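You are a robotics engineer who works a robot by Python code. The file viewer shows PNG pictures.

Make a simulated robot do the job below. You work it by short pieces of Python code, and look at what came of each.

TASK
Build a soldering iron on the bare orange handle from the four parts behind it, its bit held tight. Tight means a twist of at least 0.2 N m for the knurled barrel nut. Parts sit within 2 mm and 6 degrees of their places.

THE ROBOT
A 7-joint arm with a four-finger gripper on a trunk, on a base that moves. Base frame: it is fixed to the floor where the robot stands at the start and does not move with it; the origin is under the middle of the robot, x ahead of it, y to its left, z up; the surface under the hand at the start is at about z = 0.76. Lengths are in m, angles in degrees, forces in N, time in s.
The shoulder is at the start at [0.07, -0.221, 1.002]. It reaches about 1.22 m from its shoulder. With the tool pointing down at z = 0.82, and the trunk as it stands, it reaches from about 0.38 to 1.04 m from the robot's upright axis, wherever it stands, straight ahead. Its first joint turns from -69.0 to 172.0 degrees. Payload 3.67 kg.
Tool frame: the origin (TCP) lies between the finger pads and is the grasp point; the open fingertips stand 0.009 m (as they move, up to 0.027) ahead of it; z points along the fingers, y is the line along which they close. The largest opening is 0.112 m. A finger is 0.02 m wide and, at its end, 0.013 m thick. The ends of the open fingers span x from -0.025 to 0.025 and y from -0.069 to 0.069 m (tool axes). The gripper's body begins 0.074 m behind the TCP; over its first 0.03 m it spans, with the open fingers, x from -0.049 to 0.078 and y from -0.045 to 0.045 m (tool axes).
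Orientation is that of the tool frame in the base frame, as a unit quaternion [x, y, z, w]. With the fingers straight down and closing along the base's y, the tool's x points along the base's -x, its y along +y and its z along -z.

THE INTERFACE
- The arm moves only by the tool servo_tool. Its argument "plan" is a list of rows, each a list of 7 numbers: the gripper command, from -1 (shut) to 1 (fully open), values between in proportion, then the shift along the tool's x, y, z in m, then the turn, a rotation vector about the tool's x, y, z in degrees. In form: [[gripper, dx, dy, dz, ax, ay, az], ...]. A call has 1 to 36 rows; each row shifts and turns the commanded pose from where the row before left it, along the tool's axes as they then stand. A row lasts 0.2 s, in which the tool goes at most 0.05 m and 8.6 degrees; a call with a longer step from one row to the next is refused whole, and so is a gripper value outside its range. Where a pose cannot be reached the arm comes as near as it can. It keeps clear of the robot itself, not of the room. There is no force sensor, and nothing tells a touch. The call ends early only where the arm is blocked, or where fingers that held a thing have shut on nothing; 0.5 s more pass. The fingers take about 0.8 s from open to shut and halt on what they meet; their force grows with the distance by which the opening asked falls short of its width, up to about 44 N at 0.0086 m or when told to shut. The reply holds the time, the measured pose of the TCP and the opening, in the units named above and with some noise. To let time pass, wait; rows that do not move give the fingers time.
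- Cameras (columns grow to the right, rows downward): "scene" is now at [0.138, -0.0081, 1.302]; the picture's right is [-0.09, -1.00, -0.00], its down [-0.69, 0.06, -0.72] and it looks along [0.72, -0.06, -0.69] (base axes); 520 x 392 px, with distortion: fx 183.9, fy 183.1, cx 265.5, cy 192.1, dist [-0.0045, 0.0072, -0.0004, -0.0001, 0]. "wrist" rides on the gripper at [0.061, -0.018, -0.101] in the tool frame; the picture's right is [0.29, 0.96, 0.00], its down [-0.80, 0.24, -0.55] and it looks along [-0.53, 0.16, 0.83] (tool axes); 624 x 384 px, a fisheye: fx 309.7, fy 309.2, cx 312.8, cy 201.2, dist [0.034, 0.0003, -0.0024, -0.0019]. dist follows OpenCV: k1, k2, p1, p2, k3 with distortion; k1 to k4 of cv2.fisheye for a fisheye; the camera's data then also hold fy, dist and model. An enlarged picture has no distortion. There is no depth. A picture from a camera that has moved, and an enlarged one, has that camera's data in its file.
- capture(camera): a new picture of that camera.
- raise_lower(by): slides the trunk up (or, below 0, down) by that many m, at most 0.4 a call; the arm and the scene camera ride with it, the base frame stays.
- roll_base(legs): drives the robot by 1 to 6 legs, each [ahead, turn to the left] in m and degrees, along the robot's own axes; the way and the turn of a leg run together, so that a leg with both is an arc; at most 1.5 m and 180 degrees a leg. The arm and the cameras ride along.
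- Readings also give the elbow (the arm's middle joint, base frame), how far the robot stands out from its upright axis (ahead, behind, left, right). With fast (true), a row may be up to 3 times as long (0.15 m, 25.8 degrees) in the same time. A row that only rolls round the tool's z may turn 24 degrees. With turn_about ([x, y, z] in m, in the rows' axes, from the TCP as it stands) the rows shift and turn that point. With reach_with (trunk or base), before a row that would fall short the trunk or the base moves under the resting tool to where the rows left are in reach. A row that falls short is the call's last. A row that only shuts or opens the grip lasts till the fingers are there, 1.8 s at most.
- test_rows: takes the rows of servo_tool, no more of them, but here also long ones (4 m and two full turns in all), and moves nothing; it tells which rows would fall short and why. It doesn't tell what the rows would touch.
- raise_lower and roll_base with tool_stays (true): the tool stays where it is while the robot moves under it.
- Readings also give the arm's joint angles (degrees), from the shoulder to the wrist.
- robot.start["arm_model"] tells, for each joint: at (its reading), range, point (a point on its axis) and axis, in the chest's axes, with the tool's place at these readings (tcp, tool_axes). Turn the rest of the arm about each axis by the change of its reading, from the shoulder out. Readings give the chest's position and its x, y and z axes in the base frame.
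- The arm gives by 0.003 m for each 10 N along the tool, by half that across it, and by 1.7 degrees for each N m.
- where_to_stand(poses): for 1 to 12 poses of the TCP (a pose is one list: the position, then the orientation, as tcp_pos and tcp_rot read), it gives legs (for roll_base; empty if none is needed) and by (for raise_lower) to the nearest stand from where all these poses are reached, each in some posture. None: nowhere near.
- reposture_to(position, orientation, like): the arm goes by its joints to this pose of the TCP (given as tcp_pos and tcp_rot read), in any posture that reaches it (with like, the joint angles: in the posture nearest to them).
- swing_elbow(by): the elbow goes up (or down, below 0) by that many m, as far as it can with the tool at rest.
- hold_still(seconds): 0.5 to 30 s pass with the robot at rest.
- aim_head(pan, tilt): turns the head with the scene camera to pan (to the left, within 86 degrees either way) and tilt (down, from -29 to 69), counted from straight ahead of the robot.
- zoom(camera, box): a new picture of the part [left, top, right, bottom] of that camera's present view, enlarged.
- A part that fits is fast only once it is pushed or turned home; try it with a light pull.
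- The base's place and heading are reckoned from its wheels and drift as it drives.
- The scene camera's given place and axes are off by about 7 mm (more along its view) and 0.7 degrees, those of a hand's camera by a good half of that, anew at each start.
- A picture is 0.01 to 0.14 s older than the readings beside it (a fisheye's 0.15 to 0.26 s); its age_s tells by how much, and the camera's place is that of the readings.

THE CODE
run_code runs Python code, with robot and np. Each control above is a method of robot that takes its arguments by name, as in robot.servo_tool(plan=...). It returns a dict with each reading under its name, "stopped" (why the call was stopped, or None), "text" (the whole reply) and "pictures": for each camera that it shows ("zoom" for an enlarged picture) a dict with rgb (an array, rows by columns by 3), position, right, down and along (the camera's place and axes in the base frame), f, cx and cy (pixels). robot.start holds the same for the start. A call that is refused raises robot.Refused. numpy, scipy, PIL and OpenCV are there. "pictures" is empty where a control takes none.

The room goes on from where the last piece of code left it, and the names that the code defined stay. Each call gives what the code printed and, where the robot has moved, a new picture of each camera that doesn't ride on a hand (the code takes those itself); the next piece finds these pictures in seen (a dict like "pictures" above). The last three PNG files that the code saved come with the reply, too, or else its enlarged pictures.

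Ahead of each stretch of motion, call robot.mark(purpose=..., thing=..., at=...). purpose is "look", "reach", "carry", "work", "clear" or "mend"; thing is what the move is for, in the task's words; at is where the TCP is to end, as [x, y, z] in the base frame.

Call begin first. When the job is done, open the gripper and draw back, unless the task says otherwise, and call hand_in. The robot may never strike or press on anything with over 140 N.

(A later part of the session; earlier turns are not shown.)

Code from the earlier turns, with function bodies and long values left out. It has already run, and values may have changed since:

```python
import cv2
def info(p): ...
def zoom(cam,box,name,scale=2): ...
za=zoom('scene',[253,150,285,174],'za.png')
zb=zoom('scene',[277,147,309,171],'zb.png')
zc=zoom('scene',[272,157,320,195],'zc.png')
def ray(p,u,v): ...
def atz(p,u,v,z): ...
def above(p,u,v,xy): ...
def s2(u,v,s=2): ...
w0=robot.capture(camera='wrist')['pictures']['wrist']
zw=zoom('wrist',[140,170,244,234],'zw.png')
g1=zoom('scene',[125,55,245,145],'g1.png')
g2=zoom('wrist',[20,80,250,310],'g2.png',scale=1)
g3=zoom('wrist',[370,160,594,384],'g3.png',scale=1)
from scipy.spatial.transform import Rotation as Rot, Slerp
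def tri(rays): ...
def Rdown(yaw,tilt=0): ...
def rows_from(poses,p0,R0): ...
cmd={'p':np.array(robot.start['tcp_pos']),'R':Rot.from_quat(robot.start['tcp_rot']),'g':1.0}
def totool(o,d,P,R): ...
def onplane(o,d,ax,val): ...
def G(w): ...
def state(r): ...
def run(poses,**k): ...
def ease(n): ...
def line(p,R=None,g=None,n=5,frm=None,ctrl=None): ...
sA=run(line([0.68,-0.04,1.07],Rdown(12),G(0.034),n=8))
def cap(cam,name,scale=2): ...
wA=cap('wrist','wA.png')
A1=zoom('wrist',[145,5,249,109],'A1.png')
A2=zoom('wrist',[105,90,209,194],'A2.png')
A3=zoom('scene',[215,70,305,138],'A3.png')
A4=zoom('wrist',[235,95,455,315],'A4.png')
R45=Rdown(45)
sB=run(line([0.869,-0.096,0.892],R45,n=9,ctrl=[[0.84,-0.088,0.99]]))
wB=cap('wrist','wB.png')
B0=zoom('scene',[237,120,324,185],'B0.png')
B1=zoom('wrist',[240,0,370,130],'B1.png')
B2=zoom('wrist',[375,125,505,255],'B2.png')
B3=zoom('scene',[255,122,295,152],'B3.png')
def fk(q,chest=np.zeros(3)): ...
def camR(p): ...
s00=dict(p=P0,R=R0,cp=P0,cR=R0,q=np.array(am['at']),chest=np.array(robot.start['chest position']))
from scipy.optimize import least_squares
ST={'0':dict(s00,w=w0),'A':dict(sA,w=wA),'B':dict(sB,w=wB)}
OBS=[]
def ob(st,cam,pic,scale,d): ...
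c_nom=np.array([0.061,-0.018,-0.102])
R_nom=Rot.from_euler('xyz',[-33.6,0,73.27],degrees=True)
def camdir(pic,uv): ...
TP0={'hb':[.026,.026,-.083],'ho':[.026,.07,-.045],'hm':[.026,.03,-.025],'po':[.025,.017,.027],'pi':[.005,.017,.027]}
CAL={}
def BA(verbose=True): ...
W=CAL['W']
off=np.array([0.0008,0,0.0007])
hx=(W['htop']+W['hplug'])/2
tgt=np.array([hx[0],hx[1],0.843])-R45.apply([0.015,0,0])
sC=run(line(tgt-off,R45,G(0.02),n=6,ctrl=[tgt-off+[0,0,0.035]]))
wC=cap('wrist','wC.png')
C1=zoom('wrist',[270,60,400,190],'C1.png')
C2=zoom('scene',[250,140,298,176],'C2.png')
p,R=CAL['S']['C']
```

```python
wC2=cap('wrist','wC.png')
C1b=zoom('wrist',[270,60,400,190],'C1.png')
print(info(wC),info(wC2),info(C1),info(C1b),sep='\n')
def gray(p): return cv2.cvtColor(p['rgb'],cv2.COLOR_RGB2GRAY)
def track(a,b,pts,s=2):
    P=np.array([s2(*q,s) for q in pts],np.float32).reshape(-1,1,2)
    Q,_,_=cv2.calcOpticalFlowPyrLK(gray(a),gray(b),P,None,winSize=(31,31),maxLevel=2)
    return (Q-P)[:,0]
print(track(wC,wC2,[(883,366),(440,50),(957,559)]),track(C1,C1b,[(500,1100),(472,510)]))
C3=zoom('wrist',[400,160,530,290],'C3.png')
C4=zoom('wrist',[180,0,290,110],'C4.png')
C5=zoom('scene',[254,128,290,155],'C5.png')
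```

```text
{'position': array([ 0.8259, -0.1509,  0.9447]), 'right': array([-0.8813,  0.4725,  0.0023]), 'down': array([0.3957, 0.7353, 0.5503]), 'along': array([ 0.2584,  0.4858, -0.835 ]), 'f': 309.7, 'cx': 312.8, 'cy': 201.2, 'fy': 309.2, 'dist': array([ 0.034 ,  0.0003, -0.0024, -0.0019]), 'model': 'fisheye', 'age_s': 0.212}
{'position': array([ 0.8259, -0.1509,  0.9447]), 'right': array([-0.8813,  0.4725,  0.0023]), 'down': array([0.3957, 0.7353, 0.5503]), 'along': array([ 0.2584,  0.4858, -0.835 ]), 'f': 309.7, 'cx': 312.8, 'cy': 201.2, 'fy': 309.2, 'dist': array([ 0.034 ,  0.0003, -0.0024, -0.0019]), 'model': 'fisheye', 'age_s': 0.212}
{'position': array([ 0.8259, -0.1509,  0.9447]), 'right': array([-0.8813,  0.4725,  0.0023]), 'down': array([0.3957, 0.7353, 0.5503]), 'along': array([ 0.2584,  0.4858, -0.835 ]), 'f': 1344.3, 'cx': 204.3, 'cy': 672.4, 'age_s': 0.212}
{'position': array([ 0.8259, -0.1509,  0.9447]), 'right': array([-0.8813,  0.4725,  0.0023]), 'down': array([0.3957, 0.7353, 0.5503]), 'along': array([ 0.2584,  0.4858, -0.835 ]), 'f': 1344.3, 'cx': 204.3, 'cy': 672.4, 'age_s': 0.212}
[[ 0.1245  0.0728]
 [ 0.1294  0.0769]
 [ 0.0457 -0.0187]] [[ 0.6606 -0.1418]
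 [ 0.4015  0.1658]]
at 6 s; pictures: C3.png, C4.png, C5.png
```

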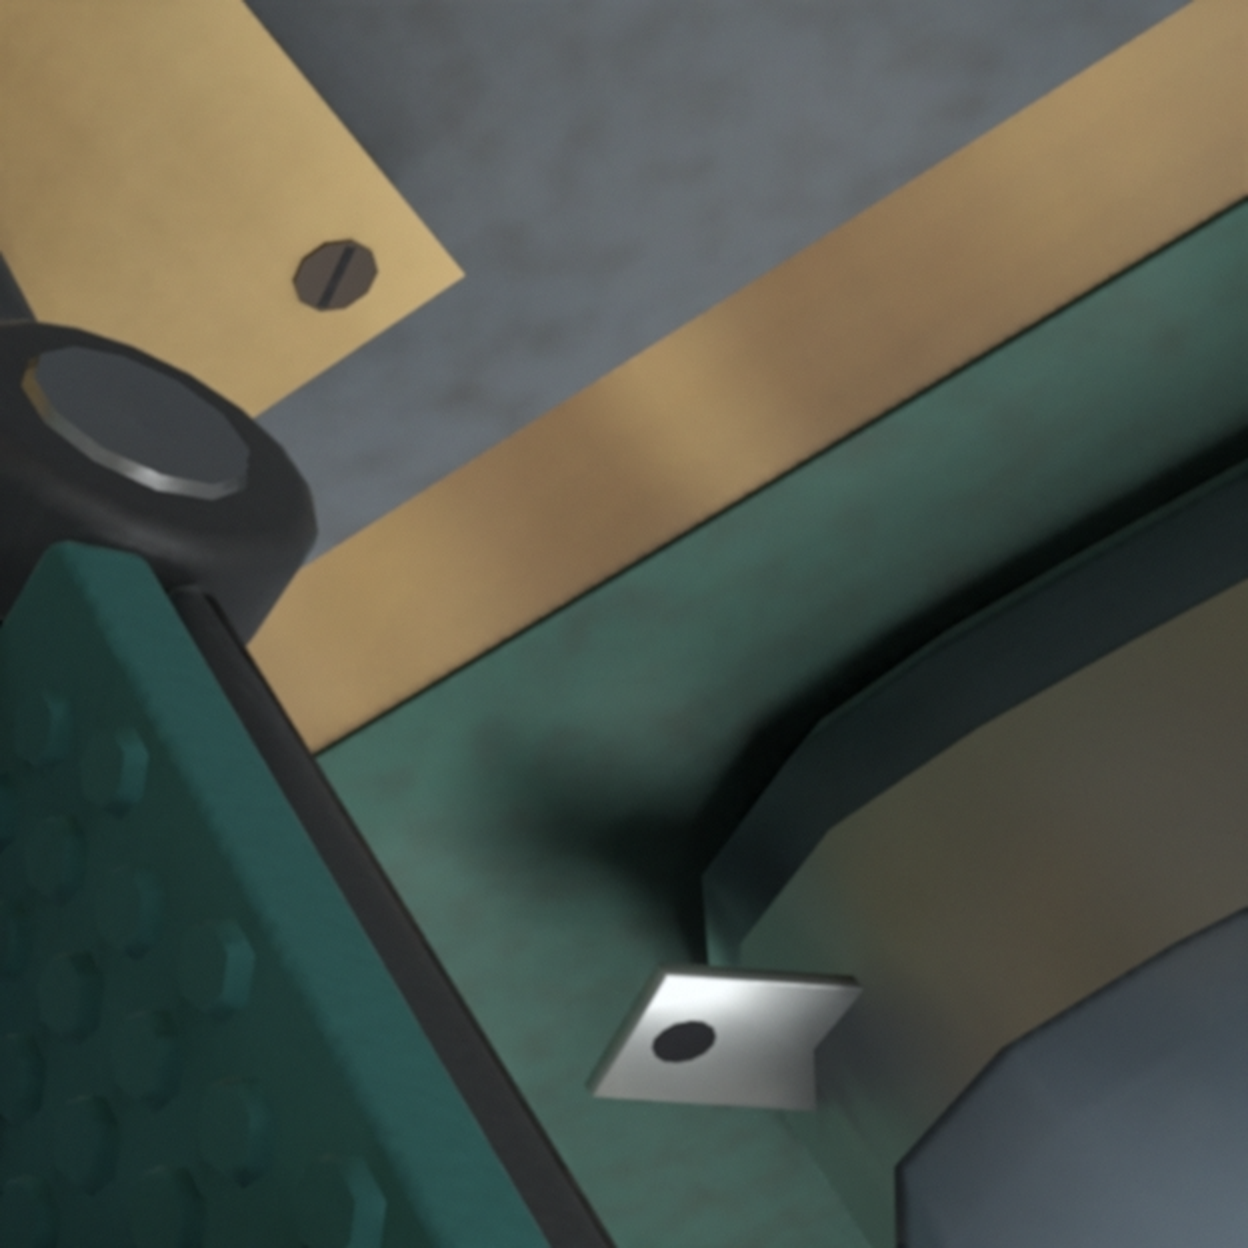

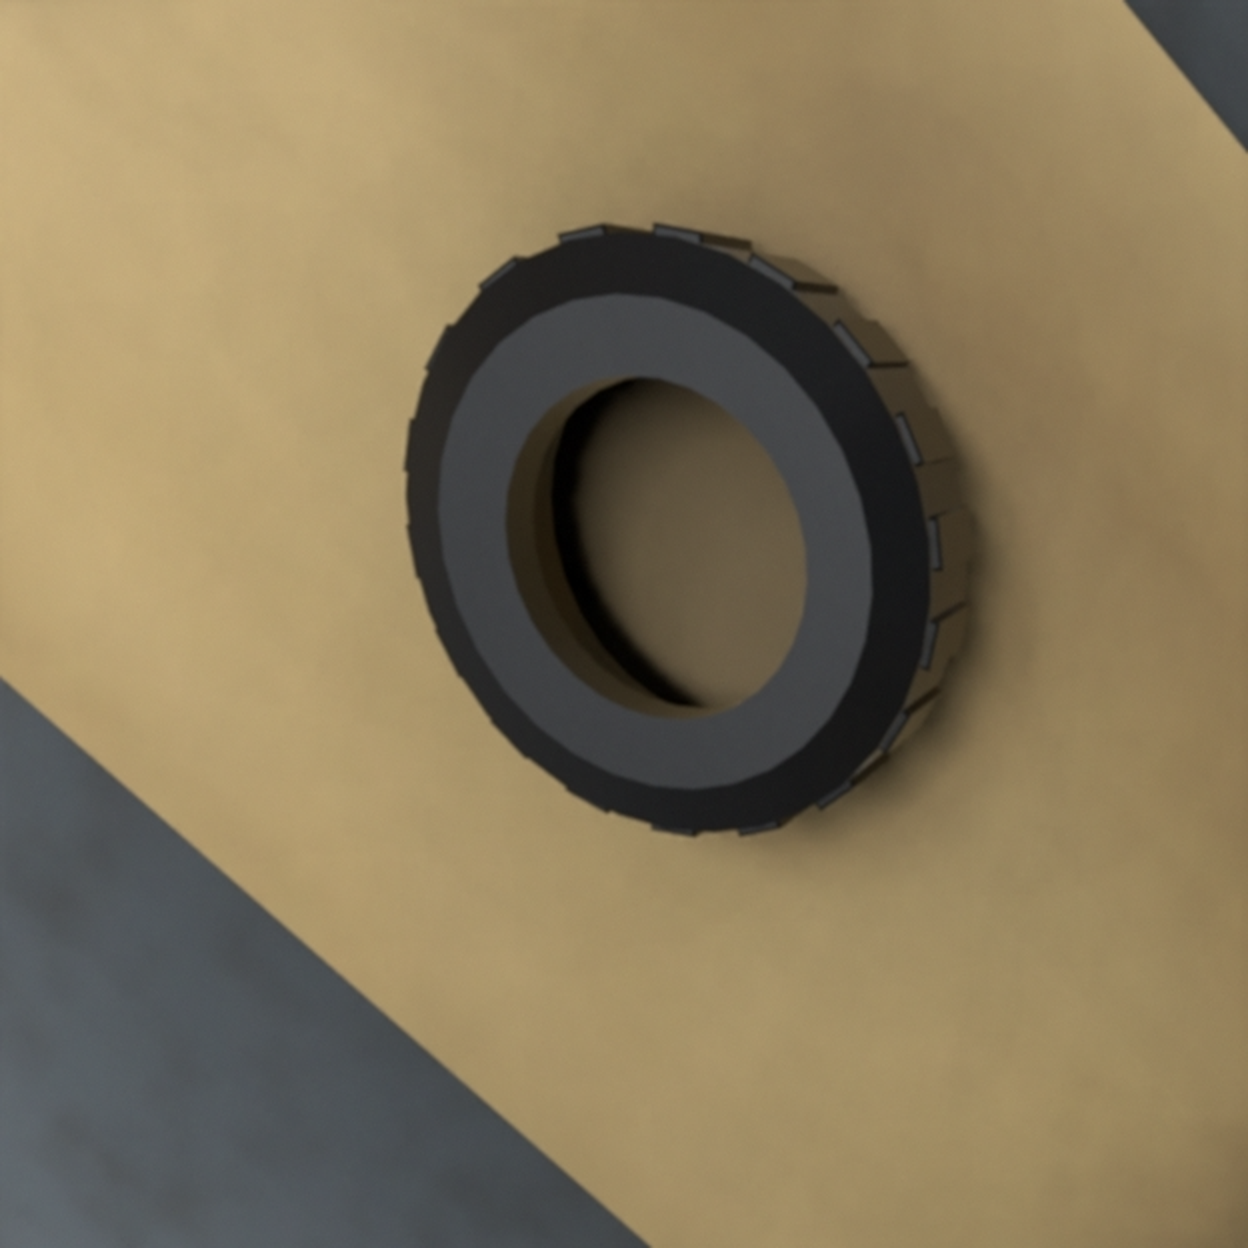

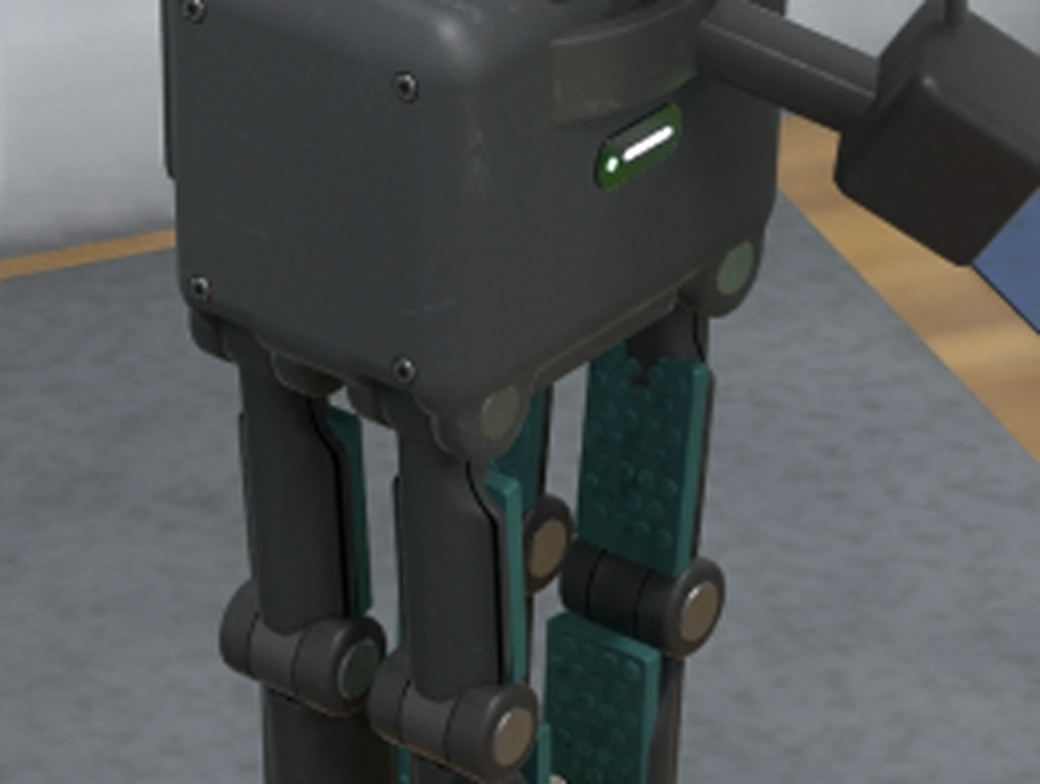

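```python
OBS[:]=[o for o in OBS if o[2] is not wC and o[4]!=('pi2',1,1)]
ob('C','w',C3,2,{'bFL':(335,275),'cFL':(466,274),'ear':(684,1041),('hm2',1,1):(141,415)})
ob('C','w',C4,2,{'nut':(658,553)})
ob('C','s',C5,2,{('hb',1,1):(499,411),('hb',1,-1):(735,267),('hm2',1,1):(514,738),('hm2',1,-1):(701,609)})
def BA(verbose=True,fs=0.005):
    sn=list(ST); wn=sorted({o[4] for o in OBS if isinstance(o[4],str)}); tn=sorted({o[4][0] for o in OBS if not isinstance(o[4],str)})
    W0=[]
    for n in wn:
        rs=[ray(o[2],*o[3]) for o in OBS if o[4]==n]; W0.append(CAL['W'][n] if n in CAL['W'] else tri(rs)[0])
    x0=np.concatenate([np.zeros(18+6*len(sn)),np.ravel(W0),np.ravel([TP0[n] for n in tn]),np.zeros(6)])
    dirs=[camdir(o[2],o[3]) for o in OBS]
    sR=[camR(o[2]).as_matrix() for o in OBS]
    fks={n:fk(ST[n]['q'],ST[n]['chest']) for n in sn}
    wR={n:camR(ST[n]['w']) for n in sn}
    def unpack(x):
        c=c_nom+x[0:3];Rc=R_nom*Rot.from_rotvec(x[3:6]);ds=x[6:9];Rs=Rot.from_rotvec(x[9:12])
        cr=c_nom+x[12:15];Rr=R_nom*Rot.from_rotvec(x[15:18])
        k=18;S={}
        for n in sn: S[n]=(ST[n]['p']+x[k:k+3],Rot.from_rotvec(x[k+3:k+6])*ST[n]['R']);k+=6
        W={}
        for n in wn: W[n]=x[k:k+3];k+=3
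        Tt={}
        for n in tn: Tt[n]=x[k:k+3];k+=3
        return c,Rc,ds,Rs,cr,Rr,S,W,Tt
    def res(x,show=False):
        c,Rc,ds,Rs,cr,Rr,S,W,Tt=unpack(x)
        out=[x[0:3]/0.003,x[3:6]/np.radians(0.35),x[6:9]/0.006,x[9:12]/np.radians(0.6),x[12:15]/0.001,x[15:18]/np.radians(.2),x[-6:]/fs]
        for i,n in enumerate(sn):
            p,R=S[n];k=18+6*i
            out+=[x[k:k+3]/0.0005,x[k+3:k+6]/np.radians(0.1)]
            out+=[(p+R.apply(cr)-ST[n]['w']['position'])/0.0006,(R*Rr*wR[n].inv()).as_rotvec()/np.radians(0.1)]
            out+=[(p-fks[n][0])/0.0008,(R*fks[n][1].inv()).as_rotvec()/np.radians(0.1)]
        SM={n:S[n][1].as_matrix() for n in sn};Rcm=Rc.as_matrix();Rsm=Rs.as_matrix()
        for o,d,Rp in zip(OBS,dirs,sR):
            p=S[o[0]][0];R=SM[o[0]]
            X=W[o[4]] if isinstance(o[4],str) else p+R@(Tt[o[4][0]]*[o[4][1],o[4][2],1])
            if o[1]=='w': C=p+R@c;M=R@Rcm;I=x[-6:-3]
            else: C=o[2]['position']+ds;M=Rp@Rsm;I=x[-3:]
            d=fixdir(d,I)
            v=M.T@(X-C);L=np.linalg.norm(v);e=(v/L-d)*L
            sg=0.0002 if isinstance(o[4],str) else 0.0003
            if o[1]=='w': sg*=0.6
            out.append(e/sg)
            if show and np.linalg.norm(e)>0.0004: print('  res',o[0],o[1],o[4],np.round(e*1e3,2))
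        out.append(np.array([W['bFL'][2]-W['bBL'][2],W['bFL'][2]-W['bFR'][2],W['sFL'][2]-W['sBL'][2],W['sFL'][2]-W['sFR'][2]])/0.0001)
        out.append(((W['sBL']+W['sFR'])/2-W['nip'])[:2]/0.0002)
        return np.concatenate(out)
    sol=least_squares(res,x0,x_scale=0.001,loss='soft_l1',f_scale=2.0)
    c,Rc,ds,Rs,cr,Rr,S,W,Tt=unpack(sol.x);res(sol.x,verbose)
    CAL.update(c=c,Rc=Rc,ds=ds,Rs=Rs,cr=cr,Rr=Rr,S=S,W=W,T=Tt,Iw=sol.x[-6:-3],Is=sol.x[-3:])
    if verbose:
        sd=np.sqrt(np.diag(np.linalg.inv(sol.jac.T@sol.jac)))
        print('cost',sol.cost,'cam',c,sd[:3],np.degrees(sol.x[3:6]),'scene',ds,sd[6:9],np.degrees(sol.x[9:12]),'intr',sol.x[-6:],sd[-6:])
        for n in sn: print(n,S[n][0],'vs cmd',np.round((S[n][0]-ST[n]['cp'])*1e3,1),(S[n][1]*ST[n]['cR'].inv()).as_rotvec(degrees=True),'vs read',np.round((S[n][0]-ST[n]['p'])*1e3,1),'vs cam',np.round((S[n][0]+S[n][1].apply(cr)-ST[n]['w']['position'])*1e3,1))
        k=18+6*len(sn)
        for n in wn: print(n,W[n],sd[k:k+3]);k+=3
        for n in tn: print(n,Tt[n])
def fixdir(d,I):
    v=np.array([d[0]*(1+I[0])+I[1]*d[2],d[1]*(1+I[0])+I[2]*d[2],d[2]]);return v/np.linalg.norm(v)
for fs in (1e-5,0.005):
    BA(fs=fs)
    p,R=CAL['S']['C']
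    for n in ['htop','hplug']: print(n,R.inv().apply(CAL['W'][n]-p))
```

```text
res B s cFL [-0.7  -0.64 -0.09]
  res B s cBL [-0.32 -0.25 -0.06]
  res B s ('hb', 1, 1) [-0.22  0.72  0.25]
  res B s ('hb', 1, -1) [0.13 0.72 0.26]
  res C s ('hb', 1, 1) [-0.02 -0.96 -0.26]
  res C s ('po2', 1, -1) [-0.65 -0.55 -0.06]
  res C w ('hm2', 1, 1) [-0.03 -0.45  0.01]
  res C w nut [-0.47 -0.13 -0.21]
  res C s ('hb', 1, 1) [ 0.1  -0.95 -0.26]
  res C s ('hb', 1, -1) [ 0.38 -1.01 -0.33]
  res C s ('hm2', 1, 1) [-0.53 -0.39 -0.06]
cost 115.07368386904875 cam [ 0.064  -0.0197 -0.1006] [0.0003 0.0002 0.0028] [ 0.0265 -0.1741  0.1603] scene [-0.0044 -0.003   0.0048] [0.0012 0.0008 0.0029] [-0.2588 -0.2167 -0.107 ] intr [-0. -0. -0.  0. -0. -0.] [0. 0. 0. 0. 0. 0.]
0 [0.526  0.1112 1.1403] vs cmd [-0.6  0.5  0.4] [-0.1082 -0.0039  0.0165] vs read [-0.6  0.5  0.4] vs cam [ 0.1 -0.5 -0.6]
A [ 0.6802 -0.0405  1.0706] vs cmd [ 0.2 -0.5  0.6] [ 0.0286 -0.1399  0.0328] vs read [ 0.2 -0.  -0.3] vs cam [ 0.4  0.2 -1.3]
B [ 0.87   -0.0966  0.8918] vs cmd [ 1.  -0.6 -0.2] [-0.2184  0.1197 -0.0926] vs read [-0.4 -1.2 -1.2] vs cam [-0.2 -0.7  0.3]
C [ 0.8559 -0.0947  0.8446] vs cmd [-0.2  0.3  2.3] [0.0983 0.202  0.0123] vs read [0.6 0.5 0.5] vs cam [-0.3  0.4  2.1]
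bBL [ 0.8481 -0.0148  0.7806] [0.0004 0.0004 0.0029]
bFL [ 0.7962 -0.0299  0.7805] [0.0004 0.0003 0.0029]
bFR [ 0.8614 -0.2553  0.7805] [0.0005 0.0005 0.0029]
cBL [ 0.8538 -0.0047  0.78  ] [0.0005 0.0004 0.0029]
cFL [ 0.7862 -0.0242  0.7797] [0.0004 0.0003 0.0029]
cFR [ 0.8564 -0.2656  0.7796] [0.0006 0.0006 0.0029]
ear [0.7916 0.0627 0.7961] [0.0004 0.0004 0.0029]
hplug [ 0.8461 -0.1065  0.784 ] [0.0004 0.0004 0.0029]
htop [ 0.8464 -0.1061  0.846 ] [0.0003 0.0004 0.0029]
nip [ 0.7202 -0.1741  0.8982] [0.0004 0.0004 0.0029]
nut [ 0.8614 -0.164   0.7978] [0.0004 0.0004 0.0029]
sBL [ 0.7351 -0.132   0.7767] [0.0004 0.0004 0.0029]
sFL [ 0.685  -0.1466  0.7767] [0.0004 0.0004 0.0029]
sFR [ 0.705  -0.216   0.7767] [0.0005 0.0005 0.0029]
slv [ 0.8291 -0.0483  0.8515] [0.0007 0.0004 0.0029]
tip [ 0.8807 -0.222   0.8457] [0.0007 0.0005 0.0029]
hb [ 0.0264  0.0282 -0.0837]
hm [ 0.0267  0.0305 -0.0284]
hm2 [ 0.0264  0.0237 -0.027 ]
ho [ 0.0266  0.0694 -0.0465]
pi [0.0052 0.0177 0.0208]
po [0.025  0.0175 0.0203]
po2 [0.0249 0.0104 0.0215]
htop [ 0.0149 -0.0013 -0.0014]
hplug [ 0.0152 -0.0016  0.0606]
  res B s cFL [-0.59 -0.61 -0.08]
  res B s ('hb', 1, 1) [-0.18  0.69  0.24]
  res B s ('hb', 1, -1) [0.09 0.62 0.22]
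  res C s ('hb', 1, 1) [-0.03 -0.93 -0.25]
  res C s ('po2', 1, -1) [-0.69 -0.5  -0.05]
  res C w ('hm2', 1, 1) [-0.09 -0.42  0.03]
  res C w nut [-0.47 -0.13 -0.21]
  res C s ('hb', 1, 1) [ 0.09 -0.93 -0.26]
  res C s ('hb', 1, -1) [ 0.29 -1.05 -0.34]
  res C s ('hm2', 1, 1) [-0.51 -0.33 -0.05]
cost 108.43166998189318 cam [ 0.0643 -0.0195 -0.1007] [0.0003 0.0002 0.0028] [ 0.0127 -0.1238  0.1479] scene [-0.0016 -0.0023  0.0047] [0.0018 0.0008 0.003 ] [-0.4395 -0.2858 -0.1277] intr [-0.004  -0.0031 -0.0009  0.001   0.0025 -0.0008] [0.0025 0.0021 0.0023 0.0032 0.0033 0.004 ]
0 [0.5262 0.111  1.1403] vs cmd [-0.4  0.3  0.4] [-0.0824 -0.0126  0.0323] vs read [-0.4  0.3  0.4] vs cam [ 0.3 -0.8 -0.4]
A [ 0.68   -0.0403  1.0708] vs cmd [-0.  -0.3  0.8] [ 0.0072 -0.1442  0.0117] vs read [-0.   0.2 -0.1] vs cam [ 0.2  0.5 -1.1]
B [ 0.8699 -0.0966  0.8916] vs cmd [ 0.9 -0.6 -0.4] [-0.2407  0.1196 -0.0906] vs read [-0.5 -1.2 -1.4] vs cam [-0.2 -0.7  0.1]
C [ 0.856  -0.0947  0.8443] vs cmd [-0.1  0.3  2. ] [0.0751 0.1957 0.0117] vs read [0.7 0.5 0.2] vs cam [-0.2  0.4  1.9]
bBL [ 0.8483 -0.0152  0.7799] [0.0005 0.0004 0.0029]
bFL [ 0.7966 -0.0302  0.7799] [0.0004 0.0004 0.0029]
bFR [ 0.8616 -0.2553  0.7799] [0.0005 0.0006 0.0029]
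cBL [ 0.8541 -0.0051  0.7793] [0.0005 0.0004 0.0029]
cFL [ 0.7866 -0.0245  0.7792] [0.0005 0.0004 0.0029]
cFR [ 0.8567 -0.2655  0.7788] [0.0007 0.0007 0.003 ]
ear [0.792  0.0623 0.7954] [0.0005 0.0005 0.0029]
hplug [ 0.8463 -0.1066  0.7834] [0.0004 0.0004 0.0029]
htop [ 0.8464 -0.1062  0.8455] [0.0003 0.0004 0.0029]
nip [ 0.7203 -0.1739  0.8979] [0.0005 0.0004 0.0029]
nut [ 0.8615 -0.164   0.7973] [0.0004 0.0004 0.0029]
sBL [ 0.7353 -0.132   0.7765] [0.0005 0.0004 0.0029]
sFL [ 0.6853 -0.1465  0.7765] [0.0005 0.0004 0.0029]
sFR [ 0.7052 -0.2157  0.7765] [0.0005 0.0005 0.0029]
slv [ 0.829  -0.0484  0.8511] [0.0007 0.0004 0.0029]
tip [ 0.8808 -0.222   0.845 ] [0.0007 0.0006 0.0029]
hb [ 0.0262  0.0281 -0.0834]
hm [ 0.0268  0.0304 -0.0281]
hm2 [ 0.0264  0.0237 -0.0268]
ho [ 0.0268  0.0691 -0.0465]
pi [0.0052 0.0177 0.0211]
po [0.025  0.0175 0.0206]
po2 [0.0249 0.0104 0.0218]
htop [ 0.0149 -0.0013 -0.0011]
hplug [ 0.0151 -0.0017  0.0609]
at 6 s; pictures: none, as the robot has not moved
```

```python
sC2=state(robot.hold_still(seconds=0.5))
C1c=zoom('wrist',[270,60,400,190],'C1.png')
C3c=zoom('wrist',[400,160,530,290],'C3.png')
C5c=zoom('scene',[254,128,290,155],'C5.png')
C4c=zoom('wrist',[180,0,290,110],'C4.png')
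print(info(C1c))
print(track(C1,C1c,[(500,1100),(472,510),(790,740)]),track(C3,C3c,[(335,275),(684,1041),(141,470)]),track(C5,C5c,[(404,371),(200,290)]),track(C4,C4c,[(660,230),(700,830)]))
import os
for f in ['C1.png','C3.png','C4.png','C5.png']: os.remove(f)
```

```text
t 6.7 stopped None tcp [ 0.8551 -0.0954  0.8445] err mm [-1.1 -0.4  2.2] rot err [-0.04  0.11 -0.08] open 0.0201 q [124.3, 17.2, 39.6, 82.7, -47.4, -63.0, -5.4] chest [0.0001, -0.0007, 1.0012]
{'position': array([ 0.8257, -0.1511,  0.945 ]), 'right': array([-0.8814,  0.4724,  0.0018]), 'down': array([0.3952, 0.7352, 0.5507]), 'along': array([ 0.2588,  0.4861, -0.8347]), 'f': 1344.3, 'cx': 204.3, 'cy': 672.4, 'age_s': 0.223}
[[ 0.2758 18.7775]
 [ 0.2826  5.7059]
 [ 0.5533  0.6917]] [[ 9.2306  9.4234]
 [10.5006 14.0599]
 [ 0.2657  0.0818]] [[0.4326 0.5168]
 [0.719  0.6292]] [[-8.1823 -5.5848]
 [-6.8898  1.3788]]
at 7 s; pictures: scene, 042_zoom.png, 043_zoom.png, 044_zoom.png
```

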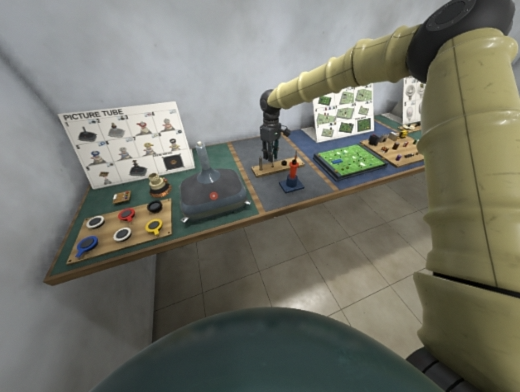

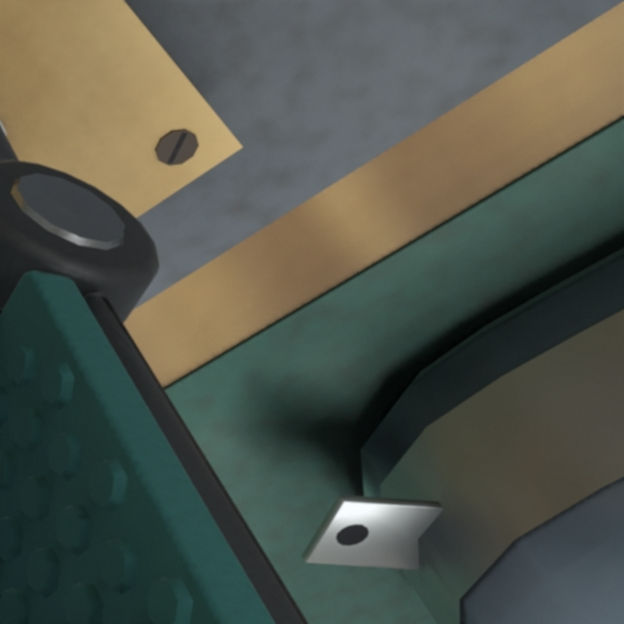

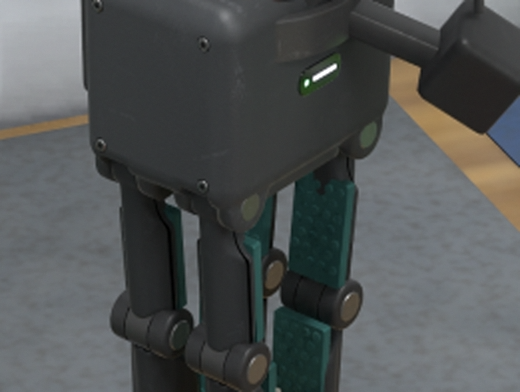

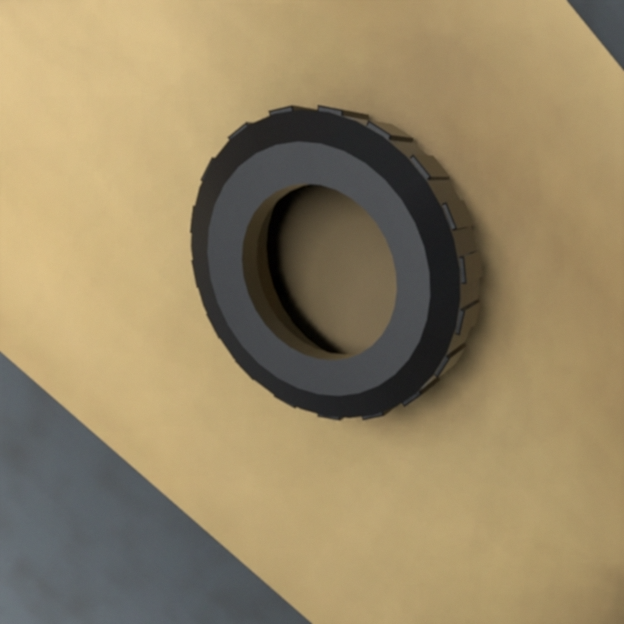

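```python
import inspect
for n in 'ABC':
    ST[n+'w']=dict(ST[n],loose=5.0)
OBS[:]=[((o[0]+'w',)+o[1:]) if (o[1]=='w' and o[0] in 'ABC') else o for o in OBS]
ST['C']=dict(sC2,w=C1c)
ob('C','w',C1c,2,{'htop':(500.5,1106),'hplug':(472.5,600.5)})
ob('C','w',C3c,2,{'bFL':(353.5,293.8),'cFL':(487,293),'ear':(705,1069.1)})
ob('C','w',C4c,2,{'nut':(642.5,549.5)})
def BA(verbose=True,fs=1e-5):
    sn=list(ST); wn=sorted({o[4] for o in OBS if isinstance(o[4],str)}); tn=sorted({o[4][0] for o in OBS if not isinstance(o[4],str)})
    W0=[]
    for n in wn:
        rs=[ray(o[2],*o[3]) for o in OBS if o[4]==n]; W0.append(CAL['W'][n] if n in CAL['W'] else tri(rs)[0])
    x0=np.concatenate([np.zeros(18+6*len(sn)),np.ravel(W0),np.ravel([TP0[n] for n in tn]),np.zeros(6)])
    dirs=[camdir(o[2],o[3]) for o in OBS]
    sR=[camR(o[2]).as_matrix() for o in OBS]
    fks={n:fk(ST[n]['q'],ST[n]['chest']) for n in sn}
    wR={n:camR(ST[n]['w']) for n in sn}
    def unpack(x):
        c=c_nom+x[0:3];Rc=R_nom*Rot.from_rotvec(x[3:6]);ds=x[6:9];Rs=Rot.from_rotvec(x[9:12])
        cr=c_nom+x[12:15];Rr=R_nom*Rot.from_rotvec(x[15:18])
        k=18;S={}
        for n in sn: S[n]=(ST[n]['p']+x[k:k+3],Rot.from_rotvec(x[k+3:k+6])*ST[n]['R']);k+=6
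        W={}
        for n in wn: W[n]=x[k:k+3];k+=3
        Tt={}
        for n in tn: Tt[n]=x[k:k+3];k+=3
        return c,Rc,ds,Rs,cr,Rr,S,W,Tt
    def res(x,show=False):
        c,Rc,ds,Rs,cr,Rr,S,W,Tt=unpack(x)
        out=[x[0:3]/0.003,x[3:6]/np.radians(0.35),x[6:9]/0.006,x[9:12]/np.radians(0.6),x[12:15]/0.001,x[15:18]/np.radians(.2),x[-6:]/fs]
        for i,n in enumerate(sn):
            p,R=S[n];k=18+6*i;l=ST[n].get('loose',1)
            out+=[x[k:k+3]/0.0006/l,x[k+3:k+6]/np.radians(0.1)/l]
            out+=[(p+R.apply(cr)-ST[n]['w']['position'])/0.0006/l,(R*Rr*wR[n].inv()).as_rotvec()/np.radians(0.1)/l]
            out+=[(p-fks[n][0])/0.0008/l,(R*fks[n][1].inv()).as_rotvec()/np.radians(0.1)/l]
        SM={n:S[n][1].as_matrix() for n in sn};Rcm=Rc.as_matrix();Rsm=Rs.as_matrix()
        for o,d,Rp in zip(OBS,dirs,sR):
            p=S[o[0]][0];R=SM[o[0]]
            X=W[o[4]] if isinstance(o[4],str) else p+R@(Tt[o[4][0]]*[o[4][1],o[4][2],1])
            if o[1]=='w': C=p+R@c;M=R@Rcm;I=x[-6:-3]
            else: C=o[2]['position']+ds;M=Rp@Rsm;I=x[-3:]
            d=fixdir(d,I)
            v=M.T@(X-C);L=np.linalg.norm(v);e=(v/L-d)*L
            sg=0.0002 if isinstance(o[4],str) else 0.0003
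            if o[1]=='w': sg*=0.6
            out.append(e/sg)
            if show and np.linalg.norm(e)>0.0004: print('  res',o[0],o[1],o[4],np.round(e*1e3,2))
        out.append(np.array([W['bFL'][2]-W['bBL'][2],W['bFL'][2]-W['bFR'][2],W['sFL'][2]-W['sBL'][2],W['sFL'][2]-W['sFR'][2]])/0.0001)
        out.append(((W['sBL']+W['sFR'])/2-W['nip'])[:2]/0.0002)
        return np.concatenate(out)
    sol=least_squares(res,x0,x_scale=0.001,loss='soft_l1',f_scale=2.0,max_nfev=25)
    c,Rc,ds,Rs,cr,Rr,S,W,Tt=unpack(sol.x);res(sol.x,verbose)
    CAL.update(c=c,Rc=Rc,ds=ds,Rs=Rs,cr=cr,Rr=Rr,S=S,W=W,T=Tt,Iw=sol.x[-6:-3],Is=sol.x[-3:])
    if verbose:
        sd=np.sqrt(np.diag(np.linalg.inv(sol.jac.T@sol.jac)))
        print('cost',sol.cost,'cam',c,sd[:3],np.degrees(sol.x[3:6]),'scene',ds,sd[6:9],np.degrees(sol.x[9:12]))
        for n in sn: print(n,S[n][0],'vs cmd',np.round((S[n][0]-ST[n]['cp'])*1e3,1),(S[n][1]*ST[n]['cR'].inv()).as_rotvec(degrees=True),'vs read',np.round((S[n][0]-ST[n]['p'])*1e3,1),'vs cam',np.round((S[n][0]+S[n][1].apply(cr)-ST[n]['w']['position'])*1e3,1),'vs fk',np.round((S[n][0]-fks[n][0])*1e3,1))
        for n in wn: print(n,W[n])
        for n in tn: print(n,Tt[n])
BA()
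p,R=CAL['S']['C']
for n in ['htop','hplug']: print(n,R.inv().apply(CAL['W'][n]-p))
```

```text
res B s cFL [-0.62 -0.87 -0.11]
  res A s ('hm', 1, -1) [0.23 0.33 0.13]
  res B s ('pi', 1, -1) [0.07 0.93 0.23]
  res Aw w ('pi', 1, 1) [ 0.01 -0.64 -0.06]
  res Aw w ('pi', -1, 1) [-0.09 -0.98 -0.01]
  res Aw w ('po', -1, 1) [ 0.43 -1.42  0.08]
cost 84.69679546077305 cam [ 0.0634 -0.0194 -0.0987] [0.0005 0.0002 0.0032] [ 0.0149 -0.2458  0.0746] scene [-0.002  -0.0017  0.0021] [0.0015 0.0009 0.0032] [-0.2301 -0.1287 -0.0194]
0 [0.5261 0.1111 1.14  ] vs cmd [-0.5  0.4  0.1] [-0.0941 -0.0281 -0.0047] vs read [-0.5  0.4  0.1] vs cam [ 0.2 -0.6 -1. ] vs fk [0.  0.5 0.1]
A [ 0.68   -0.0404  1.0709] vs cmd [-0.  -0.4  0.9] [ 0.0003 -0.1657 -0.009 ] vs read [-0.   0.1 -0. ] vs cam [ 0.2  0.4 -1.1] vs fk [-0.1 -0.2  0.5]
B [ 0.87   -0.0967  0.8928] vs cmd [ 1.  -0.7  0.8] [-0.0965  0.114  -0.0449] vs read [-0.4 -1.3 -0.2] vs cam [-0.1 -1.1  1. ] vs fk [ 0.6  0.  -0.3]
C [ 0.8559 -0.0951  0.8437] vs cmd [-0.3 -0.2  1.4] [-0.0891  0.1443 -0.0243] vs read [ 0.8  0.3 -0.8] vs cam [-0.2  0.5  0.9] vs fk [-0.2  0.6  0.9]
Aw [ 0.6802 -0.0401  1.07  ] vs cmd [ 0.2 -0.1 -0. ] [ 0.0417 -0.1802 -0.1203] vs read [ 0.2  0.4 -0.9] vs cam [ 0.4  0.8 -2.1] vs fk [ 0.2  0.1 -0.4]
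Bw [ 0.8696 -0.0971  0.8928] vs cmd [ 0.6 -1.1  0.8] [-0.0861  0.1367 -0.1011] vs read [-0.8 -1.7 -0.2] vs cam [-0.5 -1.4  1. ] vs fk [ 0.3 -0.3 -0.3]
Cw [ 0.8557 -0.0954  0.8472] vs cmd [-0.4 -0.4  4.9] [-0.0404  0.2333 -0.0233] vs read [ 0.4 -0.2  3.1] vs cam [-0.4 -0.   4.7] vs fk [-0.3 -0.7  4.5]
bBL [ 0.8482 -0.0151  0.7801]
bFL [ 0.7964 -0.0299  0.7801]
bFR [ 0.8611 -0.2547  0.7801]
cBL [ 0.8541 -0.005   0.7794]
cFL [ 0.7864 -0.0243  0.7796]
cFR [ 0.8564 -0.2651  0.7787]
ear [0.7919 0.0619 0.7963]
hplug [ 0.8464 -0.1064  0.7833]
htop [ 0.8466 -0.1059  0.8454]
nip [ 0.7206 -0.1734  0.8969]
nut [ 0.8617 -0.164   0.7968]
sBL [ 0.7356 -0.1316  0.7759]
sFL [ 0.6857 -0.146   0.7759]
sFR [ 0.7054 -0.2152  0.7759]
slv [ 0.8294 -0.0483  0.8507]
tip [ 0.8806 -0.2216  0.8447]
hb [ 0.0258  0.028  -0.0821]
hm [ 0.0262  0.0304 -0.0264]
hm2 [ 0.0261  0.0234 -0.0266]
ho [ 0.0262  0.0689 -0.0449]
pi [0.0051 0.0176 0.0234]
po [0.0243 0.0176 0.0227]
po2 [0.0247 0.0103 0.0218]
htop [ 0.0141 -0.0011 -0.0017]
hplug [ 0.0145 -0.0013  0.0604]
at 7 s; pictures: none, as the robot has not moved
```

```python
def still(poses,n=2): return poses+[poses[-1]]*n
p1=cmd['p']+R45.apply([0,-0.0012,0])
sD=run(still([(G(0.014),p1,R45),(G(0.009),p1,R45),(-1,p1,R45)],1))
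D1=zoom('wrist',[270,60,400,190],'D1.png')
D2=zoom('scene',[250,140,298,176],'D2.png')
```

```text
t 7.9 stopped None tcp [ 0.8567 -0.0957  0.843 ] err mm [-0.3  0.1  0.7] rot err [-0.04  0.11 -0.08] open 0.0061 q [124.3, 17.2, 39.6, 82.6, -47.3, -63.1, -5.7] chest [0.0001, -0.0007, 1.0012]
at 8 s; pictures: scene, D1.png, D2.png
```

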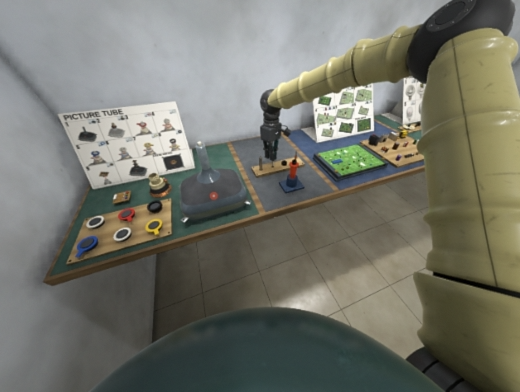

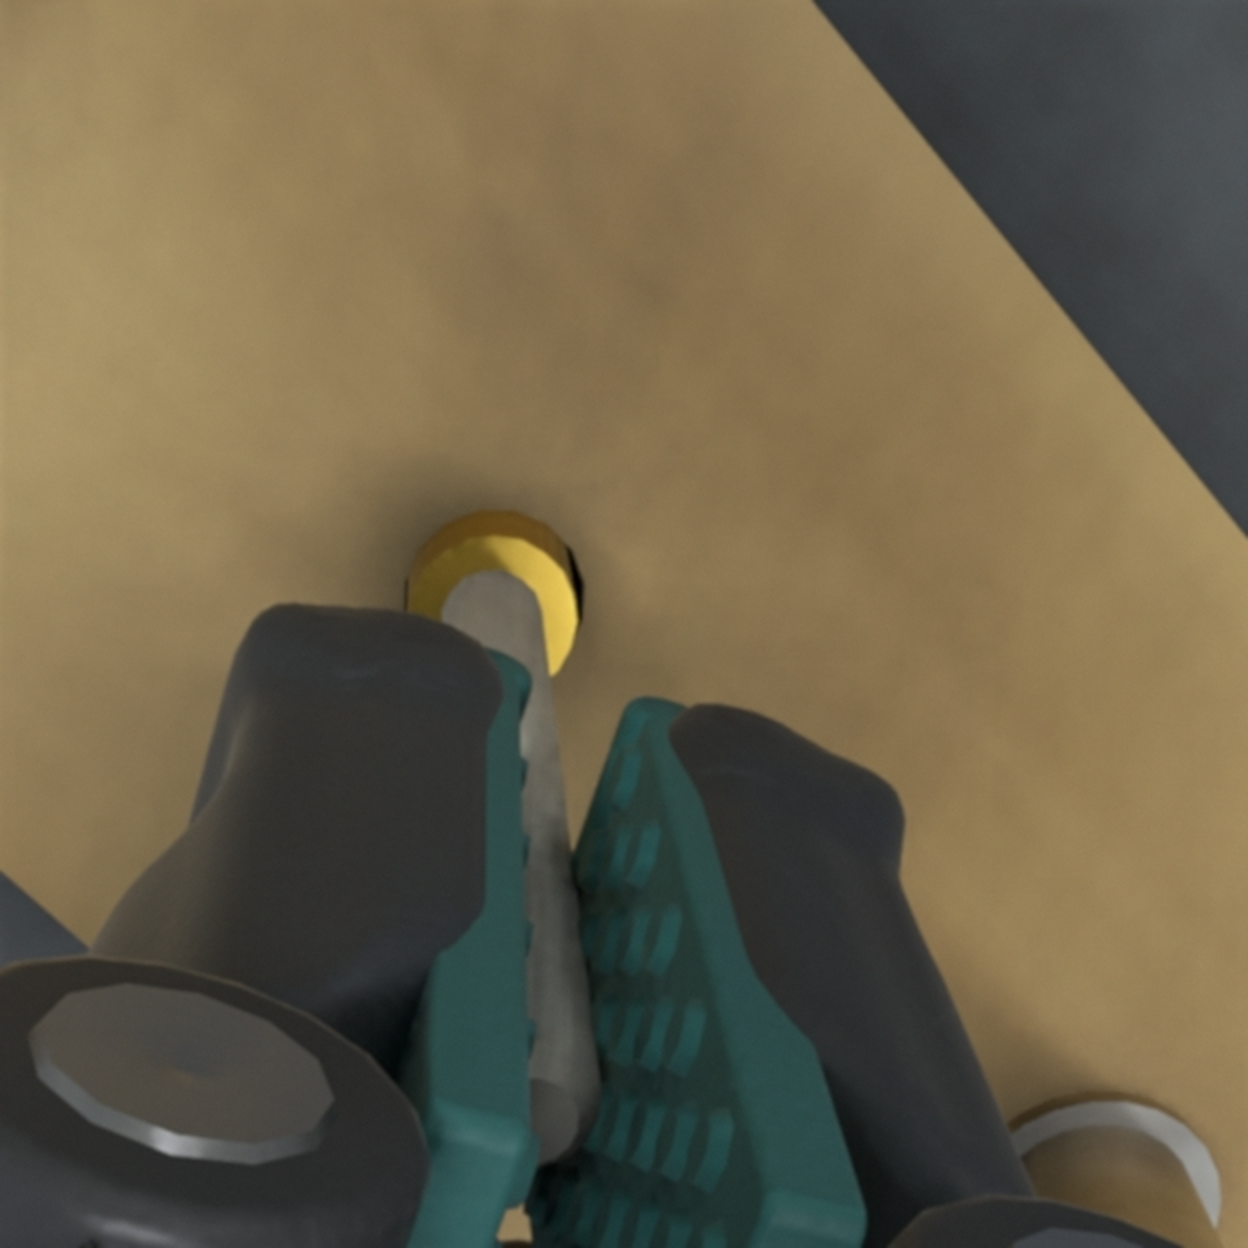

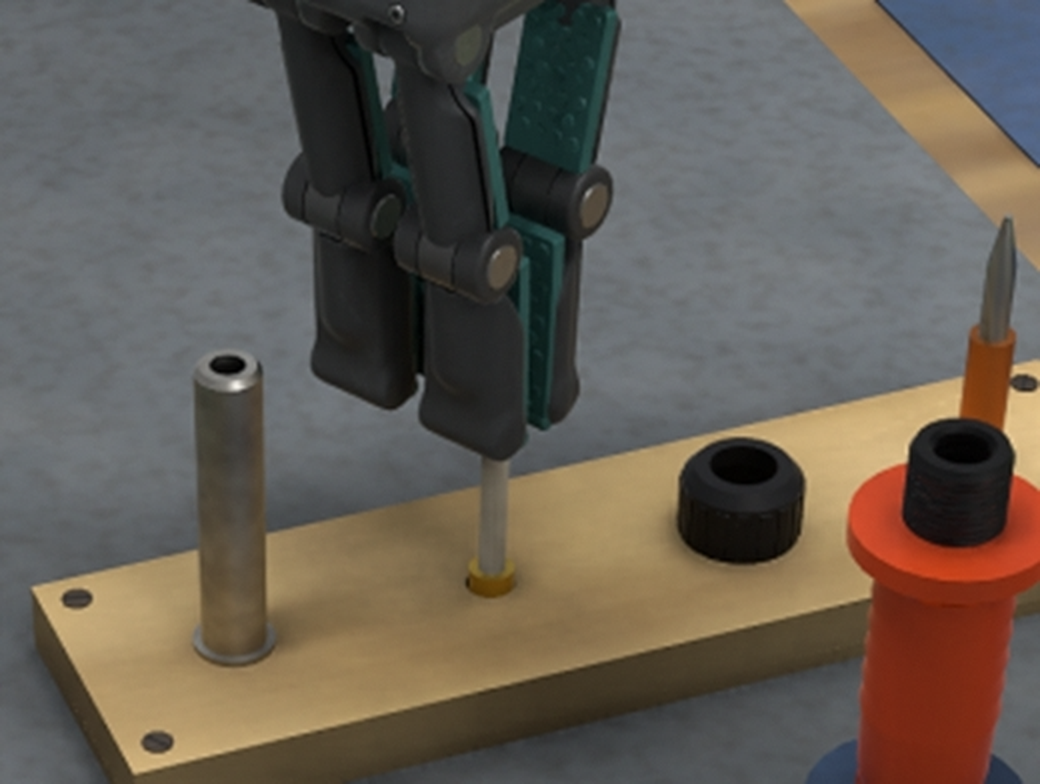

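```python
W=CAL['W']; NIP=W['nip'].copy()
def path(pts,R=None,g=None,n=12,gspan=(0,1),rspan=(0,1),prof=0.75):
    # clamped quadratic B-spline through control points, eased by arc length
    from scipy.interpolate import BSpline
    P=np.array([cmd['p']]+[np.array(q,float) for q in pts]);k=min(2,len(P)-1)
    t=np.r_[np.zeros(k),np.linspace(0,1,len(P)-k+1),np.ones(k)]
    c=BSpline(t,P,k)(np.linspace(0,1,2001));L=np.r_[0,np.cumsum(np.linalg.norm(np.diff(c,axis=0),axis=1))]
    R=cmd['R'] if R is None else R;g=cmd['g'] if g is None else g
    sl=Slerp([0,1],Rot.concatenate([cmd['R'],R]));out=[]
    tt=np.arange(1,n+1)/n
    for s in (1-prof)*tt+prof*(0.5-0.5*np.cos(np.pi*tt)):
        q=np.array([np.interp(s*L[-1],L,c[:,i]) for i in range(3)])
        out.append((cmd['g']+(g-cmd['g'])*np.clip((s-gspan[0])/(gspan[1]-gspan[0]),0,1),q,sl(float(np.clip((s-rspan[0])/(rspan[1]-rspan[0]),0,1)))))
    return out
Z=np.array([0,0,1.])
hov=NIP-R45.apply([0.0145,0,0])+0.089*Z
robot.mark(purpose='carry',thing='ceramic heater',at=(hov-0.028*Z).tolist())
ps=path([cmd['p']+0.04*Z,cmd['p']+0.155*Z,hov+0.02*Z,hov],n=14)
print(np.array([q[1] for q in ps]))
sE=run(still(ps))
E0=cap('wrist','E0.png')
E1=zoom('wrist',[265,35,375,145],'E1.png')
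E2=zoom('scene',[277,145,313,172],'E2.png')
```

```text
[[ 0.857  -0.0958  0.85  ]
 [ 0.857  -0.0958  0.8629]
 [ 0.857  -0.0958  0.8806]
 [ 0.857  -0.0958  0.9024]
 [ 0.857  -0.0958  0.9275]
 [ 0.8558 -0.0965  0.9549]
 [ 0.8447 -0.1024  0.9802]
 [ 0.8236 -0.1137  0.9953]
 [ 0.8    -0.1263  1.001 ]
 [ 0.7778 -0.1381  1.0023]
 [ 0.7586 -0.1483  1.0017]
 [ 0.7432 -0.1565  0.9988]
 [ 0.7333 -0.1618  0.9929]
 [ 0.7308 -0.1631  0.9859]]
t 11.2 stopped None tcp [ 0.7319 -0.1634  0.9873] err mm [ 1.1 -0.3  1.4] rot err [0.   0.   0.18] open 0.0055 q [142.6, 29.0, 39.1, 100.6, -46.8, -69.4, -2.6] chest [-0.0, -0.0008, 1.0008]
at 11 s; pictures: scene, E0.png, E1.png, E2.png
```

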